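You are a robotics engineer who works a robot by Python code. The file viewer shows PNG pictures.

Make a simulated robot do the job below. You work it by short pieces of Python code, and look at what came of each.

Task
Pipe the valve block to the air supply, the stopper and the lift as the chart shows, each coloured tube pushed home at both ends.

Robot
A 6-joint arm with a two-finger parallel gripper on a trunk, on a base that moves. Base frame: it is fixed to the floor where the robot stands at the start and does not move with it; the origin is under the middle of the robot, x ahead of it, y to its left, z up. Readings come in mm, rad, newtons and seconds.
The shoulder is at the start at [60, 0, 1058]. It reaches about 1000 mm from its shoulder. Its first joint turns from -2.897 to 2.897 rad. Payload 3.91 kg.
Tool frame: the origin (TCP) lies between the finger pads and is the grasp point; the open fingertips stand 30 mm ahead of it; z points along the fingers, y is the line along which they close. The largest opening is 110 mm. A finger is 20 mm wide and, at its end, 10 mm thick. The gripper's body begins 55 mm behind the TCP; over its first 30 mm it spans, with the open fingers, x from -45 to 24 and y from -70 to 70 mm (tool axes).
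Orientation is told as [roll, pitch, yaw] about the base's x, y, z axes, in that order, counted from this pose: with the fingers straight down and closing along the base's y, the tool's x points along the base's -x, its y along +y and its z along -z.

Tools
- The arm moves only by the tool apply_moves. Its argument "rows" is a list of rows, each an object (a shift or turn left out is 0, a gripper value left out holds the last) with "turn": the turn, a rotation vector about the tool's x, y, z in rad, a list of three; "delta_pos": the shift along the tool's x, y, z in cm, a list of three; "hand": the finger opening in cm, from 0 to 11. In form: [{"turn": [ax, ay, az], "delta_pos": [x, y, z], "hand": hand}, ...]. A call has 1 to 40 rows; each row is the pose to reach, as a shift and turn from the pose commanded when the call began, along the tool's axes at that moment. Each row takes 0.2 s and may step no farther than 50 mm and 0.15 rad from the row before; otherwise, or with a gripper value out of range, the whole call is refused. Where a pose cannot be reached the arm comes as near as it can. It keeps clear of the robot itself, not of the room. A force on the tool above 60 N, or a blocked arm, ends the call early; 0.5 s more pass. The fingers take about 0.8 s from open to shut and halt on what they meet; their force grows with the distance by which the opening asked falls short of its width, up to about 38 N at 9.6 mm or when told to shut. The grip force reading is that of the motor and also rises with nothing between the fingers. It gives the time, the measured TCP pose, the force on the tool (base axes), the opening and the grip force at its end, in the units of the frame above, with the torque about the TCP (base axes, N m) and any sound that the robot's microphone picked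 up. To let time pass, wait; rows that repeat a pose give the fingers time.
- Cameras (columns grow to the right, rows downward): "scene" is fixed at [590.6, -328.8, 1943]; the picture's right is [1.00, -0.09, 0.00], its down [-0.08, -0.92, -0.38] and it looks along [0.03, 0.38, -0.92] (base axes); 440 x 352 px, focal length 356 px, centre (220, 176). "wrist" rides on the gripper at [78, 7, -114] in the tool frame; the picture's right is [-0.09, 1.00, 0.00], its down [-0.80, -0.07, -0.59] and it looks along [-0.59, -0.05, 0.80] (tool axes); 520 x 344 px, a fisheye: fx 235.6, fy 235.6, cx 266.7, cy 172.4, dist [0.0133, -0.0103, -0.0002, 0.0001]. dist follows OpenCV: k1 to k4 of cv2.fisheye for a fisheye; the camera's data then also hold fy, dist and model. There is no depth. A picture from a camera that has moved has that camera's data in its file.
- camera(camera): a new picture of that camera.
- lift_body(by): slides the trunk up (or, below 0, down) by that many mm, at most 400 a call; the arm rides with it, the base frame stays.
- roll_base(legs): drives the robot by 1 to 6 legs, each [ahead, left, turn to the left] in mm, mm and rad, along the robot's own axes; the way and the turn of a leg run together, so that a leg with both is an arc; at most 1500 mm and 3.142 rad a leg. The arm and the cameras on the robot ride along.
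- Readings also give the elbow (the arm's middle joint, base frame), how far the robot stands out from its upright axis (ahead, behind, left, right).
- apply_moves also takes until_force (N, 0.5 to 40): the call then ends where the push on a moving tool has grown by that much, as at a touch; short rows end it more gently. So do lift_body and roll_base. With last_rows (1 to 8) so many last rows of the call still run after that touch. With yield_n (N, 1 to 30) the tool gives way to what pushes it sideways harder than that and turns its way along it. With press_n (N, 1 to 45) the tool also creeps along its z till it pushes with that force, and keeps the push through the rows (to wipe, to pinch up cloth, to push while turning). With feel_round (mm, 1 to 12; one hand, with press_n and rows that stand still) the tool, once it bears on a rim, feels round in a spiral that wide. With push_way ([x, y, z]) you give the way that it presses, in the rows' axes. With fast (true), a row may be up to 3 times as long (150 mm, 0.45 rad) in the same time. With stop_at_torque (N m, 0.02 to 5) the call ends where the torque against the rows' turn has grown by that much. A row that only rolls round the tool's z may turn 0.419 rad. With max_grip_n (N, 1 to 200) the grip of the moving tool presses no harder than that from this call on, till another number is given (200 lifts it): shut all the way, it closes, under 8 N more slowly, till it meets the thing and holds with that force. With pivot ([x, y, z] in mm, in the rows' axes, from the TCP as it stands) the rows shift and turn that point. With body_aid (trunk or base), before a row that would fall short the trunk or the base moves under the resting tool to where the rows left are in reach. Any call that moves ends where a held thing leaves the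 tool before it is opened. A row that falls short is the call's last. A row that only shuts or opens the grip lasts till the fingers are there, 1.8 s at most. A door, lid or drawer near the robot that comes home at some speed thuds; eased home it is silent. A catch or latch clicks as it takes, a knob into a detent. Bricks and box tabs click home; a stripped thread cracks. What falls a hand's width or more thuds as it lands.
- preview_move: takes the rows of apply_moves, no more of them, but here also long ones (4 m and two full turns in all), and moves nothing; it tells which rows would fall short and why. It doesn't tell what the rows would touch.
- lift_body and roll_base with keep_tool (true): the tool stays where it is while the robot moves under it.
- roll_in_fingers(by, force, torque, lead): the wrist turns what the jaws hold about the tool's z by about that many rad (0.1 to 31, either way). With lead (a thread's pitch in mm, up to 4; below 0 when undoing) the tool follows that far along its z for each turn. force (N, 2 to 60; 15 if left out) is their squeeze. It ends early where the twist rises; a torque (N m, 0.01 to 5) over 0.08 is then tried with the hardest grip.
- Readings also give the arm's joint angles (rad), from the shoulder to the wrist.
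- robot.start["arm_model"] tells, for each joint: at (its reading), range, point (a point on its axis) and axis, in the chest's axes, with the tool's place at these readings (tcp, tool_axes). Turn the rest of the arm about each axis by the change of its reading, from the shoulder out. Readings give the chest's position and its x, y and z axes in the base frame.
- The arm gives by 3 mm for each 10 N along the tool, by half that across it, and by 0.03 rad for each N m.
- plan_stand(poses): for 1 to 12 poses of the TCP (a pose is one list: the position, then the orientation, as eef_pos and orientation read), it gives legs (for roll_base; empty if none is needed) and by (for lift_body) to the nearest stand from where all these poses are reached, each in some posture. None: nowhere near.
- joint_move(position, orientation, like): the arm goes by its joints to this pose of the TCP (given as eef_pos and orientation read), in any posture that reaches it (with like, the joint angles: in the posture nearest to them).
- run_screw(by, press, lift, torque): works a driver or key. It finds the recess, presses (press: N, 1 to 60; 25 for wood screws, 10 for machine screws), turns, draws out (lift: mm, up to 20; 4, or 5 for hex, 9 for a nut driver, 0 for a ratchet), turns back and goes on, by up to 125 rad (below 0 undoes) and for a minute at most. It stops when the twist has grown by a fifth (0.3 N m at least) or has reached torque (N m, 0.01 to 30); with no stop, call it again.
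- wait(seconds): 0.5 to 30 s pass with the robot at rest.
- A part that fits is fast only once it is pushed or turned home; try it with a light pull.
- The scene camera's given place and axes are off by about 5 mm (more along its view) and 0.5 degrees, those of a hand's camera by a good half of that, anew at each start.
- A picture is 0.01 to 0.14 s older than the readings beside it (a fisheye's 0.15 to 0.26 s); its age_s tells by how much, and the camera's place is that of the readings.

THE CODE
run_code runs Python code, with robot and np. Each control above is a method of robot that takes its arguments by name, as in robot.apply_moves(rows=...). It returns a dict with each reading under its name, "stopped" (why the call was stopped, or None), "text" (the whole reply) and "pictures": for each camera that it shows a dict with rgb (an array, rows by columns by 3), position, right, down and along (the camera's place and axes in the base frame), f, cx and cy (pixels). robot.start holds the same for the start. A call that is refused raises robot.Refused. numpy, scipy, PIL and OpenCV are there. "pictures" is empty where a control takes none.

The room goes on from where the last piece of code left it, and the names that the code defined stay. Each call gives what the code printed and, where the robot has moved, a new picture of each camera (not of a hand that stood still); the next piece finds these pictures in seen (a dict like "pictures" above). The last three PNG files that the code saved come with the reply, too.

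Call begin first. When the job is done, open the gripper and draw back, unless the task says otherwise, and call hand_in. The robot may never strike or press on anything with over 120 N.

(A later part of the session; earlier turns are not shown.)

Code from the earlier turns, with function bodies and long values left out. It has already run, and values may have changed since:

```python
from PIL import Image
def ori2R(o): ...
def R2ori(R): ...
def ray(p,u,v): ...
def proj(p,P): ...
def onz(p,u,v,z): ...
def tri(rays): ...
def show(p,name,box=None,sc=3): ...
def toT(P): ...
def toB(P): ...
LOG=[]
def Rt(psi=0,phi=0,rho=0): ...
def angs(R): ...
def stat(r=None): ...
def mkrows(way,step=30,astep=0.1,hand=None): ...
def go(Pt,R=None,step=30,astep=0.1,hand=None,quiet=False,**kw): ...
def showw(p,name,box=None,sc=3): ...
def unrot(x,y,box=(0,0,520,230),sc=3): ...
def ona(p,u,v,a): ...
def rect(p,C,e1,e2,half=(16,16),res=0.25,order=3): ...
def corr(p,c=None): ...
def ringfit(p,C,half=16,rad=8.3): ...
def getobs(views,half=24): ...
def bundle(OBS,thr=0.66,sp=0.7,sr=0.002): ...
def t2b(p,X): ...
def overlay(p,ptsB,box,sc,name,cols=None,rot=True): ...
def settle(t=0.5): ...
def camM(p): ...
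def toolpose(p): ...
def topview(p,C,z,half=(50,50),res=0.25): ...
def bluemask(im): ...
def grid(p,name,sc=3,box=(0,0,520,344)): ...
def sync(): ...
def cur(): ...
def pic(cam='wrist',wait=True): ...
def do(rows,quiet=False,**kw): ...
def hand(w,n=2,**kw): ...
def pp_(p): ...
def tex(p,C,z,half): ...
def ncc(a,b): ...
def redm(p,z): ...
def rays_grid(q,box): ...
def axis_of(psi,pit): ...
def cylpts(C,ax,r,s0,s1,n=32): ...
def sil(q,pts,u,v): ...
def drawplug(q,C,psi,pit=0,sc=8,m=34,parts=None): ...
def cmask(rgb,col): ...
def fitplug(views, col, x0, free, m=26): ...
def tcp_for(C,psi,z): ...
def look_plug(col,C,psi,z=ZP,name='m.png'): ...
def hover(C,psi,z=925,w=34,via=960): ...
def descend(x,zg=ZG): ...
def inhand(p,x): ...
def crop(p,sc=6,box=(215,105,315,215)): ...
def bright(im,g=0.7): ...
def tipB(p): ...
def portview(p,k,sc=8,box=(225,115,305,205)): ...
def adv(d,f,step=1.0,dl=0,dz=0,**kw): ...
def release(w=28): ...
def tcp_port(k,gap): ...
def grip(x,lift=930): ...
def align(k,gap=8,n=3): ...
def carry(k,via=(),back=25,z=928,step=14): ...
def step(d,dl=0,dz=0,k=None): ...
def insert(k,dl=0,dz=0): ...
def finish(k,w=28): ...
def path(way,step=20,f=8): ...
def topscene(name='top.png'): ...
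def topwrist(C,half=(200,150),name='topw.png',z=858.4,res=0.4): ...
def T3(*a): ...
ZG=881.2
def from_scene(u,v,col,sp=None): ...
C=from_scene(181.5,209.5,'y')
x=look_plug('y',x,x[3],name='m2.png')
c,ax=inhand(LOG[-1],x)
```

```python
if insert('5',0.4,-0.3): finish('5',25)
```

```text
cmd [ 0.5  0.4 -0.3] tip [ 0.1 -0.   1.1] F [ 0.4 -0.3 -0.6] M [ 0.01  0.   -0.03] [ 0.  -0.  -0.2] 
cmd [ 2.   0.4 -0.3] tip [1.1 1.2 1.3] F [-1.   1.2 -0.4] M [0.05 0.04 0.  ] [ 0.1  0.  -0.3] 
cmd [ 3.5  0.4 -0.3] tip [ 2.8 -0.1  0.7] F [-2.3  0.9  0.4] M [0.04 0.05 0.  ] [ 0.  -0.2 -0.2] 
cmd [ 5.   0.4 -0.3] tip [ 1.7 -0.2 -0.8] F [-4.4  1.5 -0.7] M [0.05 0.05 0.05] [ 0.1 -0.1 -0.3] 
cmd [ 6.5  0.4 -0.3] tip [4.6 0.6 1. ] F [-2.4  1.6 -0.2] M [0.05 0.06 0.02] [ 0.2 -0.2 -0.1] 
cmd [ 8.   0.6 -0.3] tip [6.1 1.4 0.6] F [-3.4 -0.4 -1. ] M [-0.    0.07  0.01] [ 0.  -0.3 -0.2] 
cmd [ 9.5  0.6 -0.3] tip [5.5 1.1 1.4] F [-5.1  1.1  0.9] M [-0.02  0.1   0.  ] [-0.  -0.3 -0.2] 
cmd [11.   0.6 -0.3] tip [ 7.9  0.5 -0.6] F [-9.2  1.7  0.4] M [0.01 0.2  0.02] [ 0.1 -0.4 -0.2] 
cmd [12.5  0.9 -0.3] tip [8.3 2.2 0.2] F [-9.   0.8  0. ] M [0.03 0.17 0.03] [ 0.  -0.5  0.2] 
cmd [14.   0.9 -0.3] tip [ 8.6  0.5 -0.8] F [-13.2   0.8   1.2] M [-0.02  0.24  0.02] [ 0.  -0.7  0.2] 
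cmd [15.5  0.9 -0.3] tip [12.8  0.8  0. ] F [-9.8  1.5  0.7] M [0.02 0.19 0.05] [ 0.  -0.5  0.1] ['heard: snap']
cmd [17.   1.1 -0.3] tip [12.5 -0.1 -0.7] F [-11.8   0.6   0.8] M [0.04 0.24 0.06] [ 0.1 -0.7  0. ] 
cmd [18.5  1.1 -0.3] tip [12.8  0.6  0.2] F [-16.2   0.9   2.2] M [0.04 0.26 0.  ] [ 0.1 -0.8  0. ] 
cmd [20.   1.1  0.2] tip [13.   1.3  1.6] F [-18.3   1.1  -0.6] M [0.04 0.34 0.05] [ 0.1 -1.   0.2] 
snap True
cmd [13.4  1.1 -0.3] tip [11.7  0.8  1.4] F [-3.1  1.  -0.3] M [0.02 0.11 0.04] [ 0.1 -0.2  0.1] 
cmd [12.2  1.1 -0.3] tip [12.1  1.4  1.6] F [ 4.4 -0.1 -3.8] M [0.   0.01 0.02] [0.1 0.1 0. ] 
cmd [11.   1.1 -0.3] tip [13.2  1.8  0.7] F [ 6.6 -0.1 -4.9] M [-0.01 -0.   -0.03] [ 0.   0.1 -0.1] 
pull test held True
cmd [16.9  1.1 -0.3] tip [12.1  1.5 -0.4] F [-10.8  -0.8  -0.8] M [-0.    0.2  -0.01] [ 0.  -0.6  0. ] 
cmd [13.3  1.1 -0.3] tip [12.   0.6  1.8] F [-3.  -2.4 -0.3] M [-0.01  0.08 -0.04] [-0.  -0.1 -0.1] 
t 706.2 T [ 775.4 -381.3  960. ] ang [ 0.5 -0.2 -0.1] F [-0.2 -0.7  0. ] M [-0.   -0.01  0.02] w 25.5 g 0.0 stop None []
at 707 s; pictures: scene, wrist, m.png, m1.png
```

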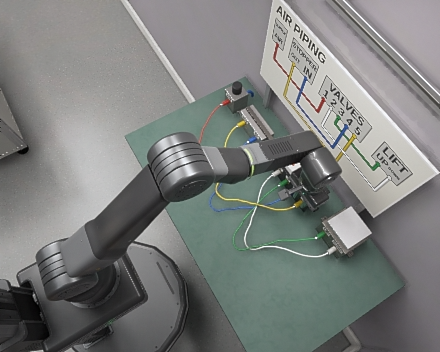

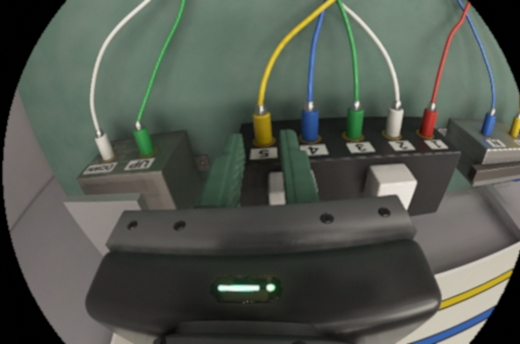

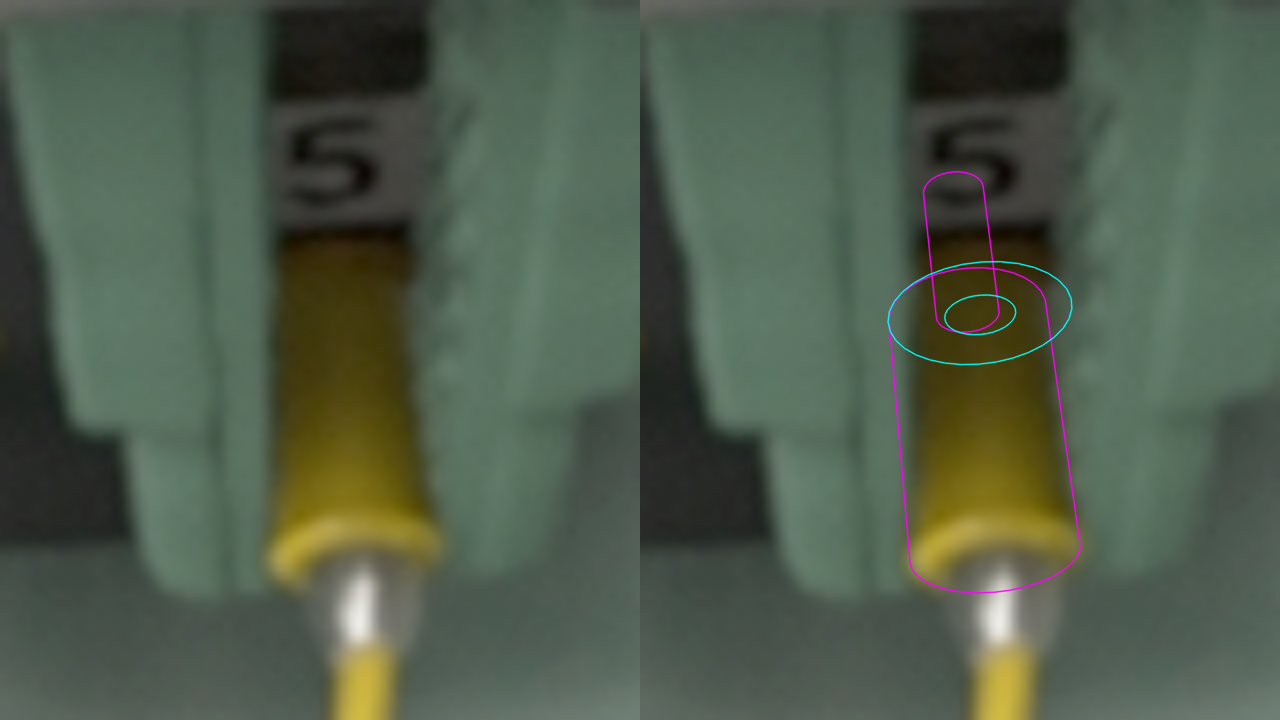

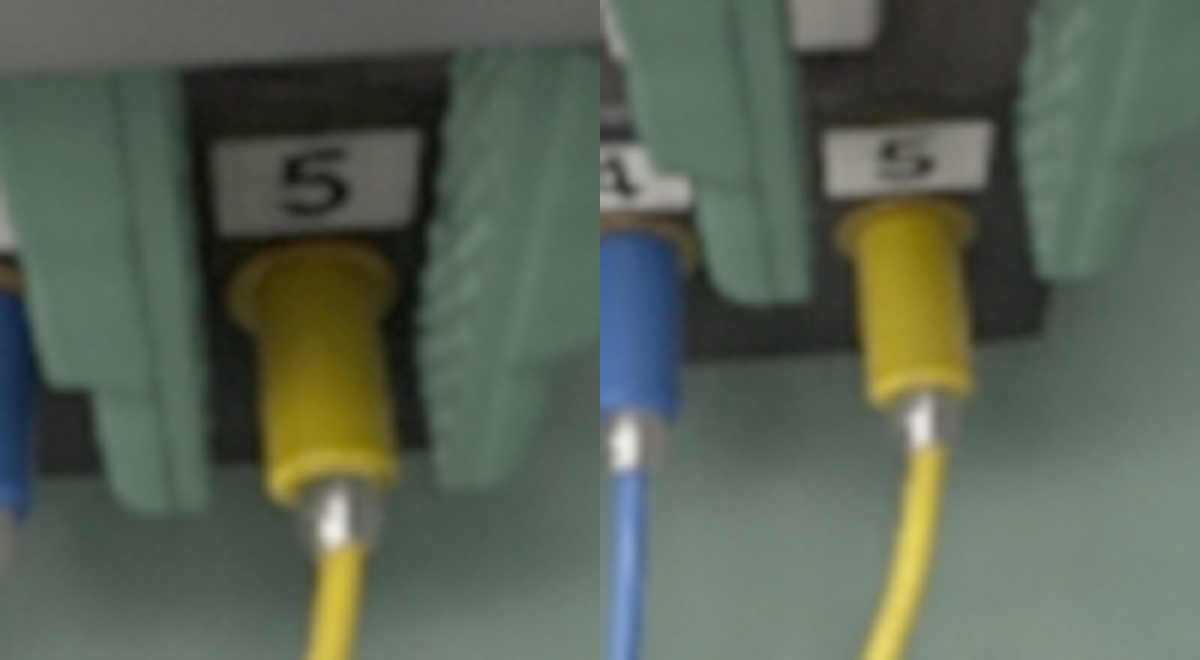

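```python
go([775,-381,1005],Rt(0,0),step=20,quiet=True)
ims=[]
for l,hw in ((-520,75),(-300,110),(-85,75),(50,50)):
    go([788,l,1005],Rt(0,0),step=35,hand=110,quiet=True); p=pic()
    im=rect(corr(p),[785,l,895],[0,-1,0],[-1,0,0],(hw,40),0.2)[0]; ims.append(bright(im))
row1=ims[1]; row2=np.hstack([ims[3],ims[2]]); row3=ims[0]
Wd=max(r_.shape[1] for r_ in (row1,row2,row3))
Image.fromarray(np.vstack([np.pad(r_,((0,4),(0,Wd-r_.shape[1]),(0,0))) for r_ in (row2,row1,row3)])).save('m.png')
go([660,-270,1040],Rt(0,30),step=35,quiet=True); p=pic(); showw(p,'w.png',(0,0,520,230))
```

```text
at 722 s; pictures: scene, wrist, m.png, w.png
```

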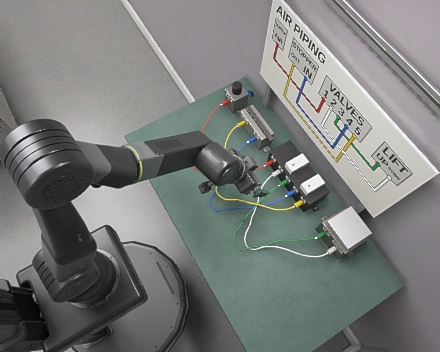

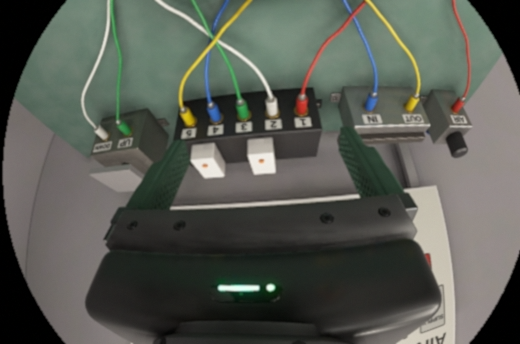

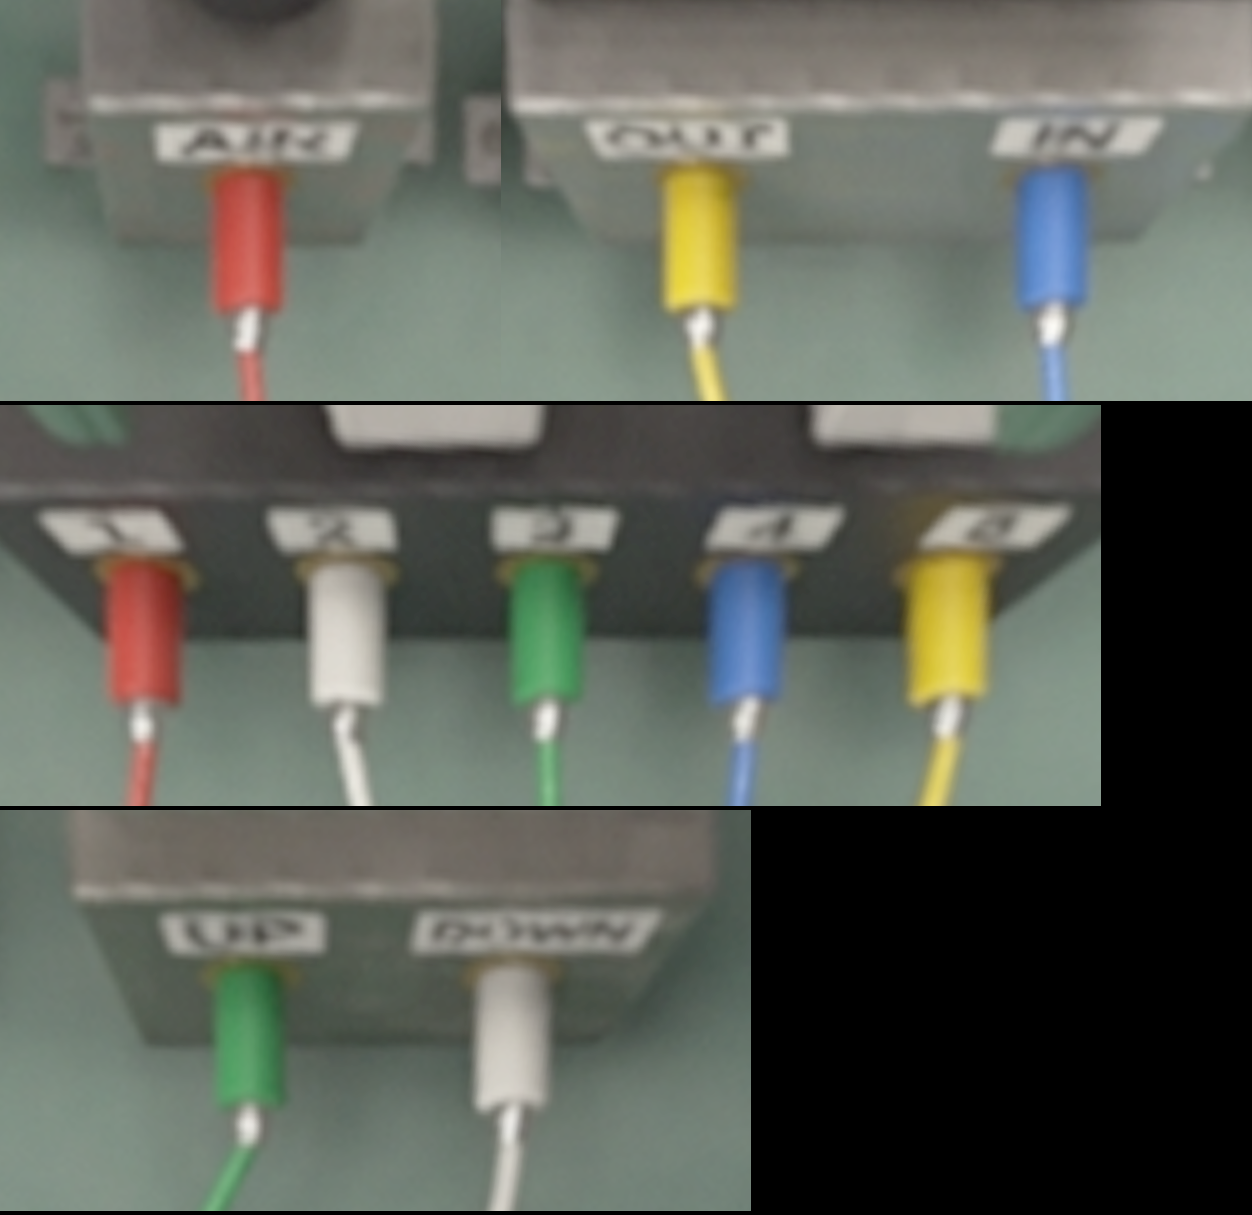

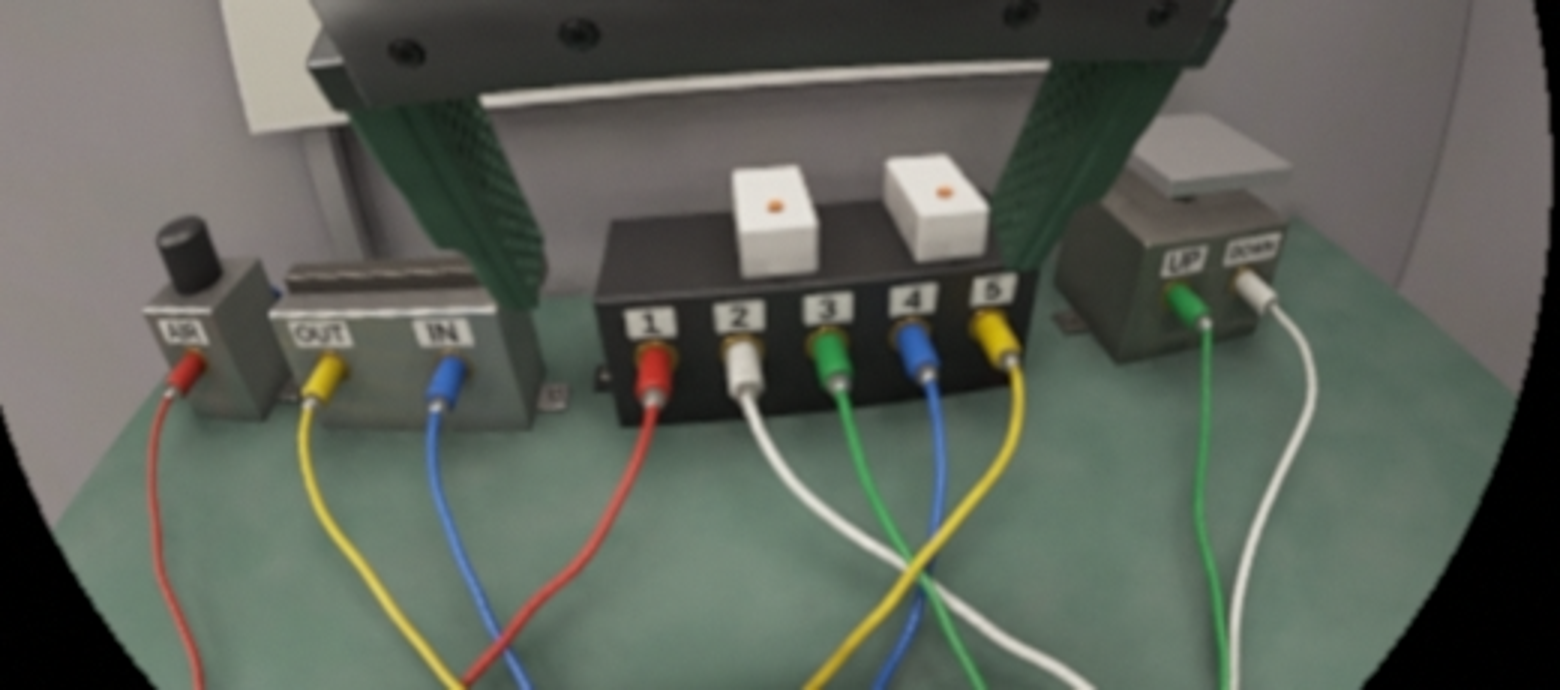

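```python
go([520,-200,1130],Rt(0,0),step=30,quiet=True)
go([340,20,1160],Rt(0,0),step=30)
settle(2); sp=pic('scene'); show(sp,'s.png',(110,0,440,352),4); stat()
```

```text
t 726.6 T [ 339.6   22.6 1159.1] ang [-0.2  0.6  0.1] F [ 0.7  0.5 -0.2] M [-0.01  0.03 -0.01] w 109.9 g 0.1 stop None []
t 729.1 T [ 339.5   20.  1159.3] ang [-0.3  0.2  0. ] F [-0.2  0.2 -0.3] M [ 0.02 -0.02 -0.02] w 109.9 g 0.1 stop None []
at 729 s; pictures: scene, wrist, s.png
```

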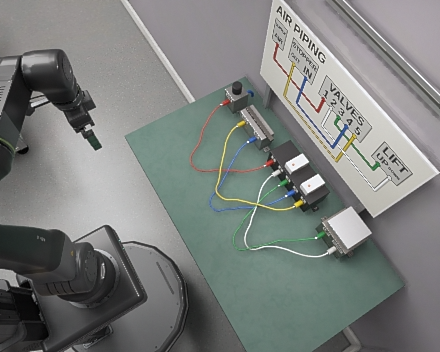

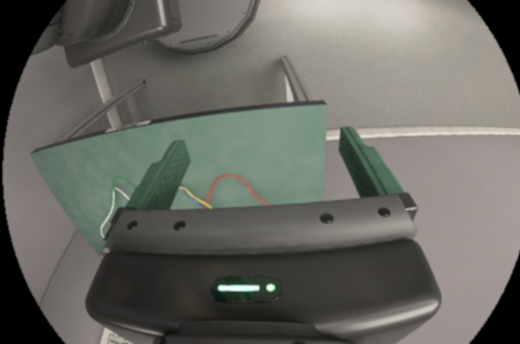

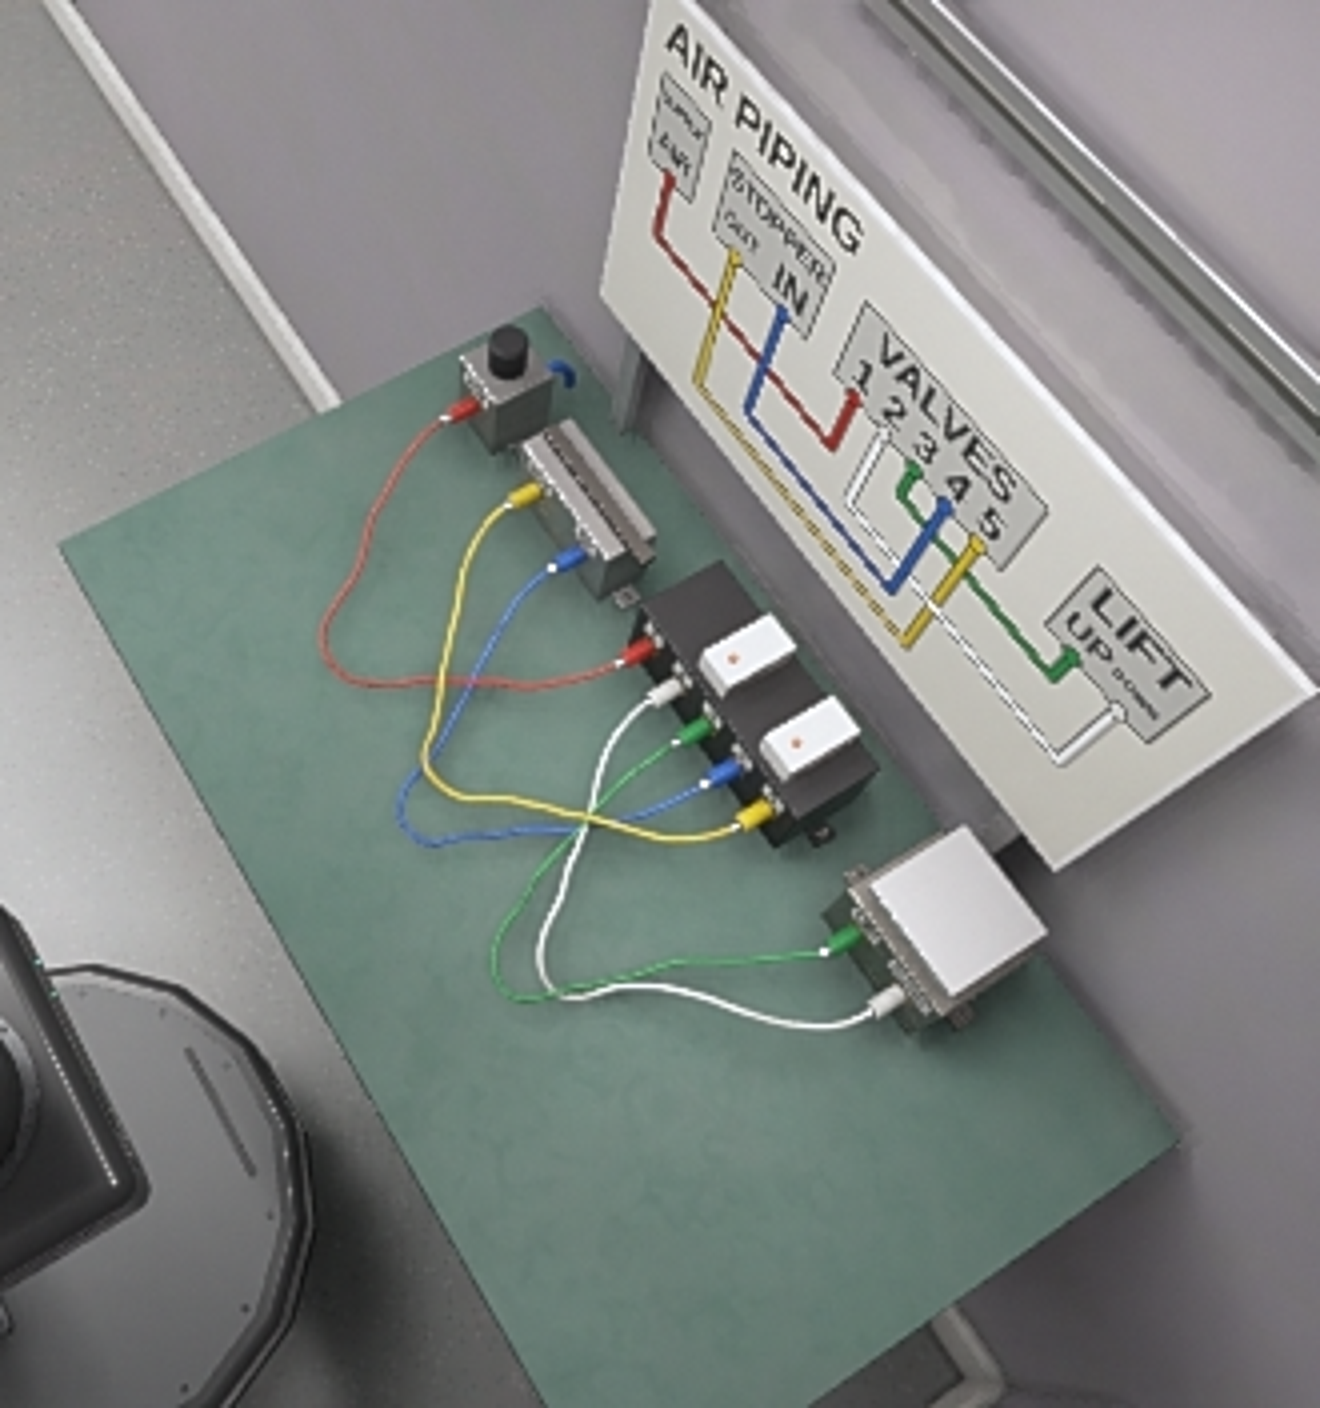

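Request:
hand_in()

```text
Handed in.
```

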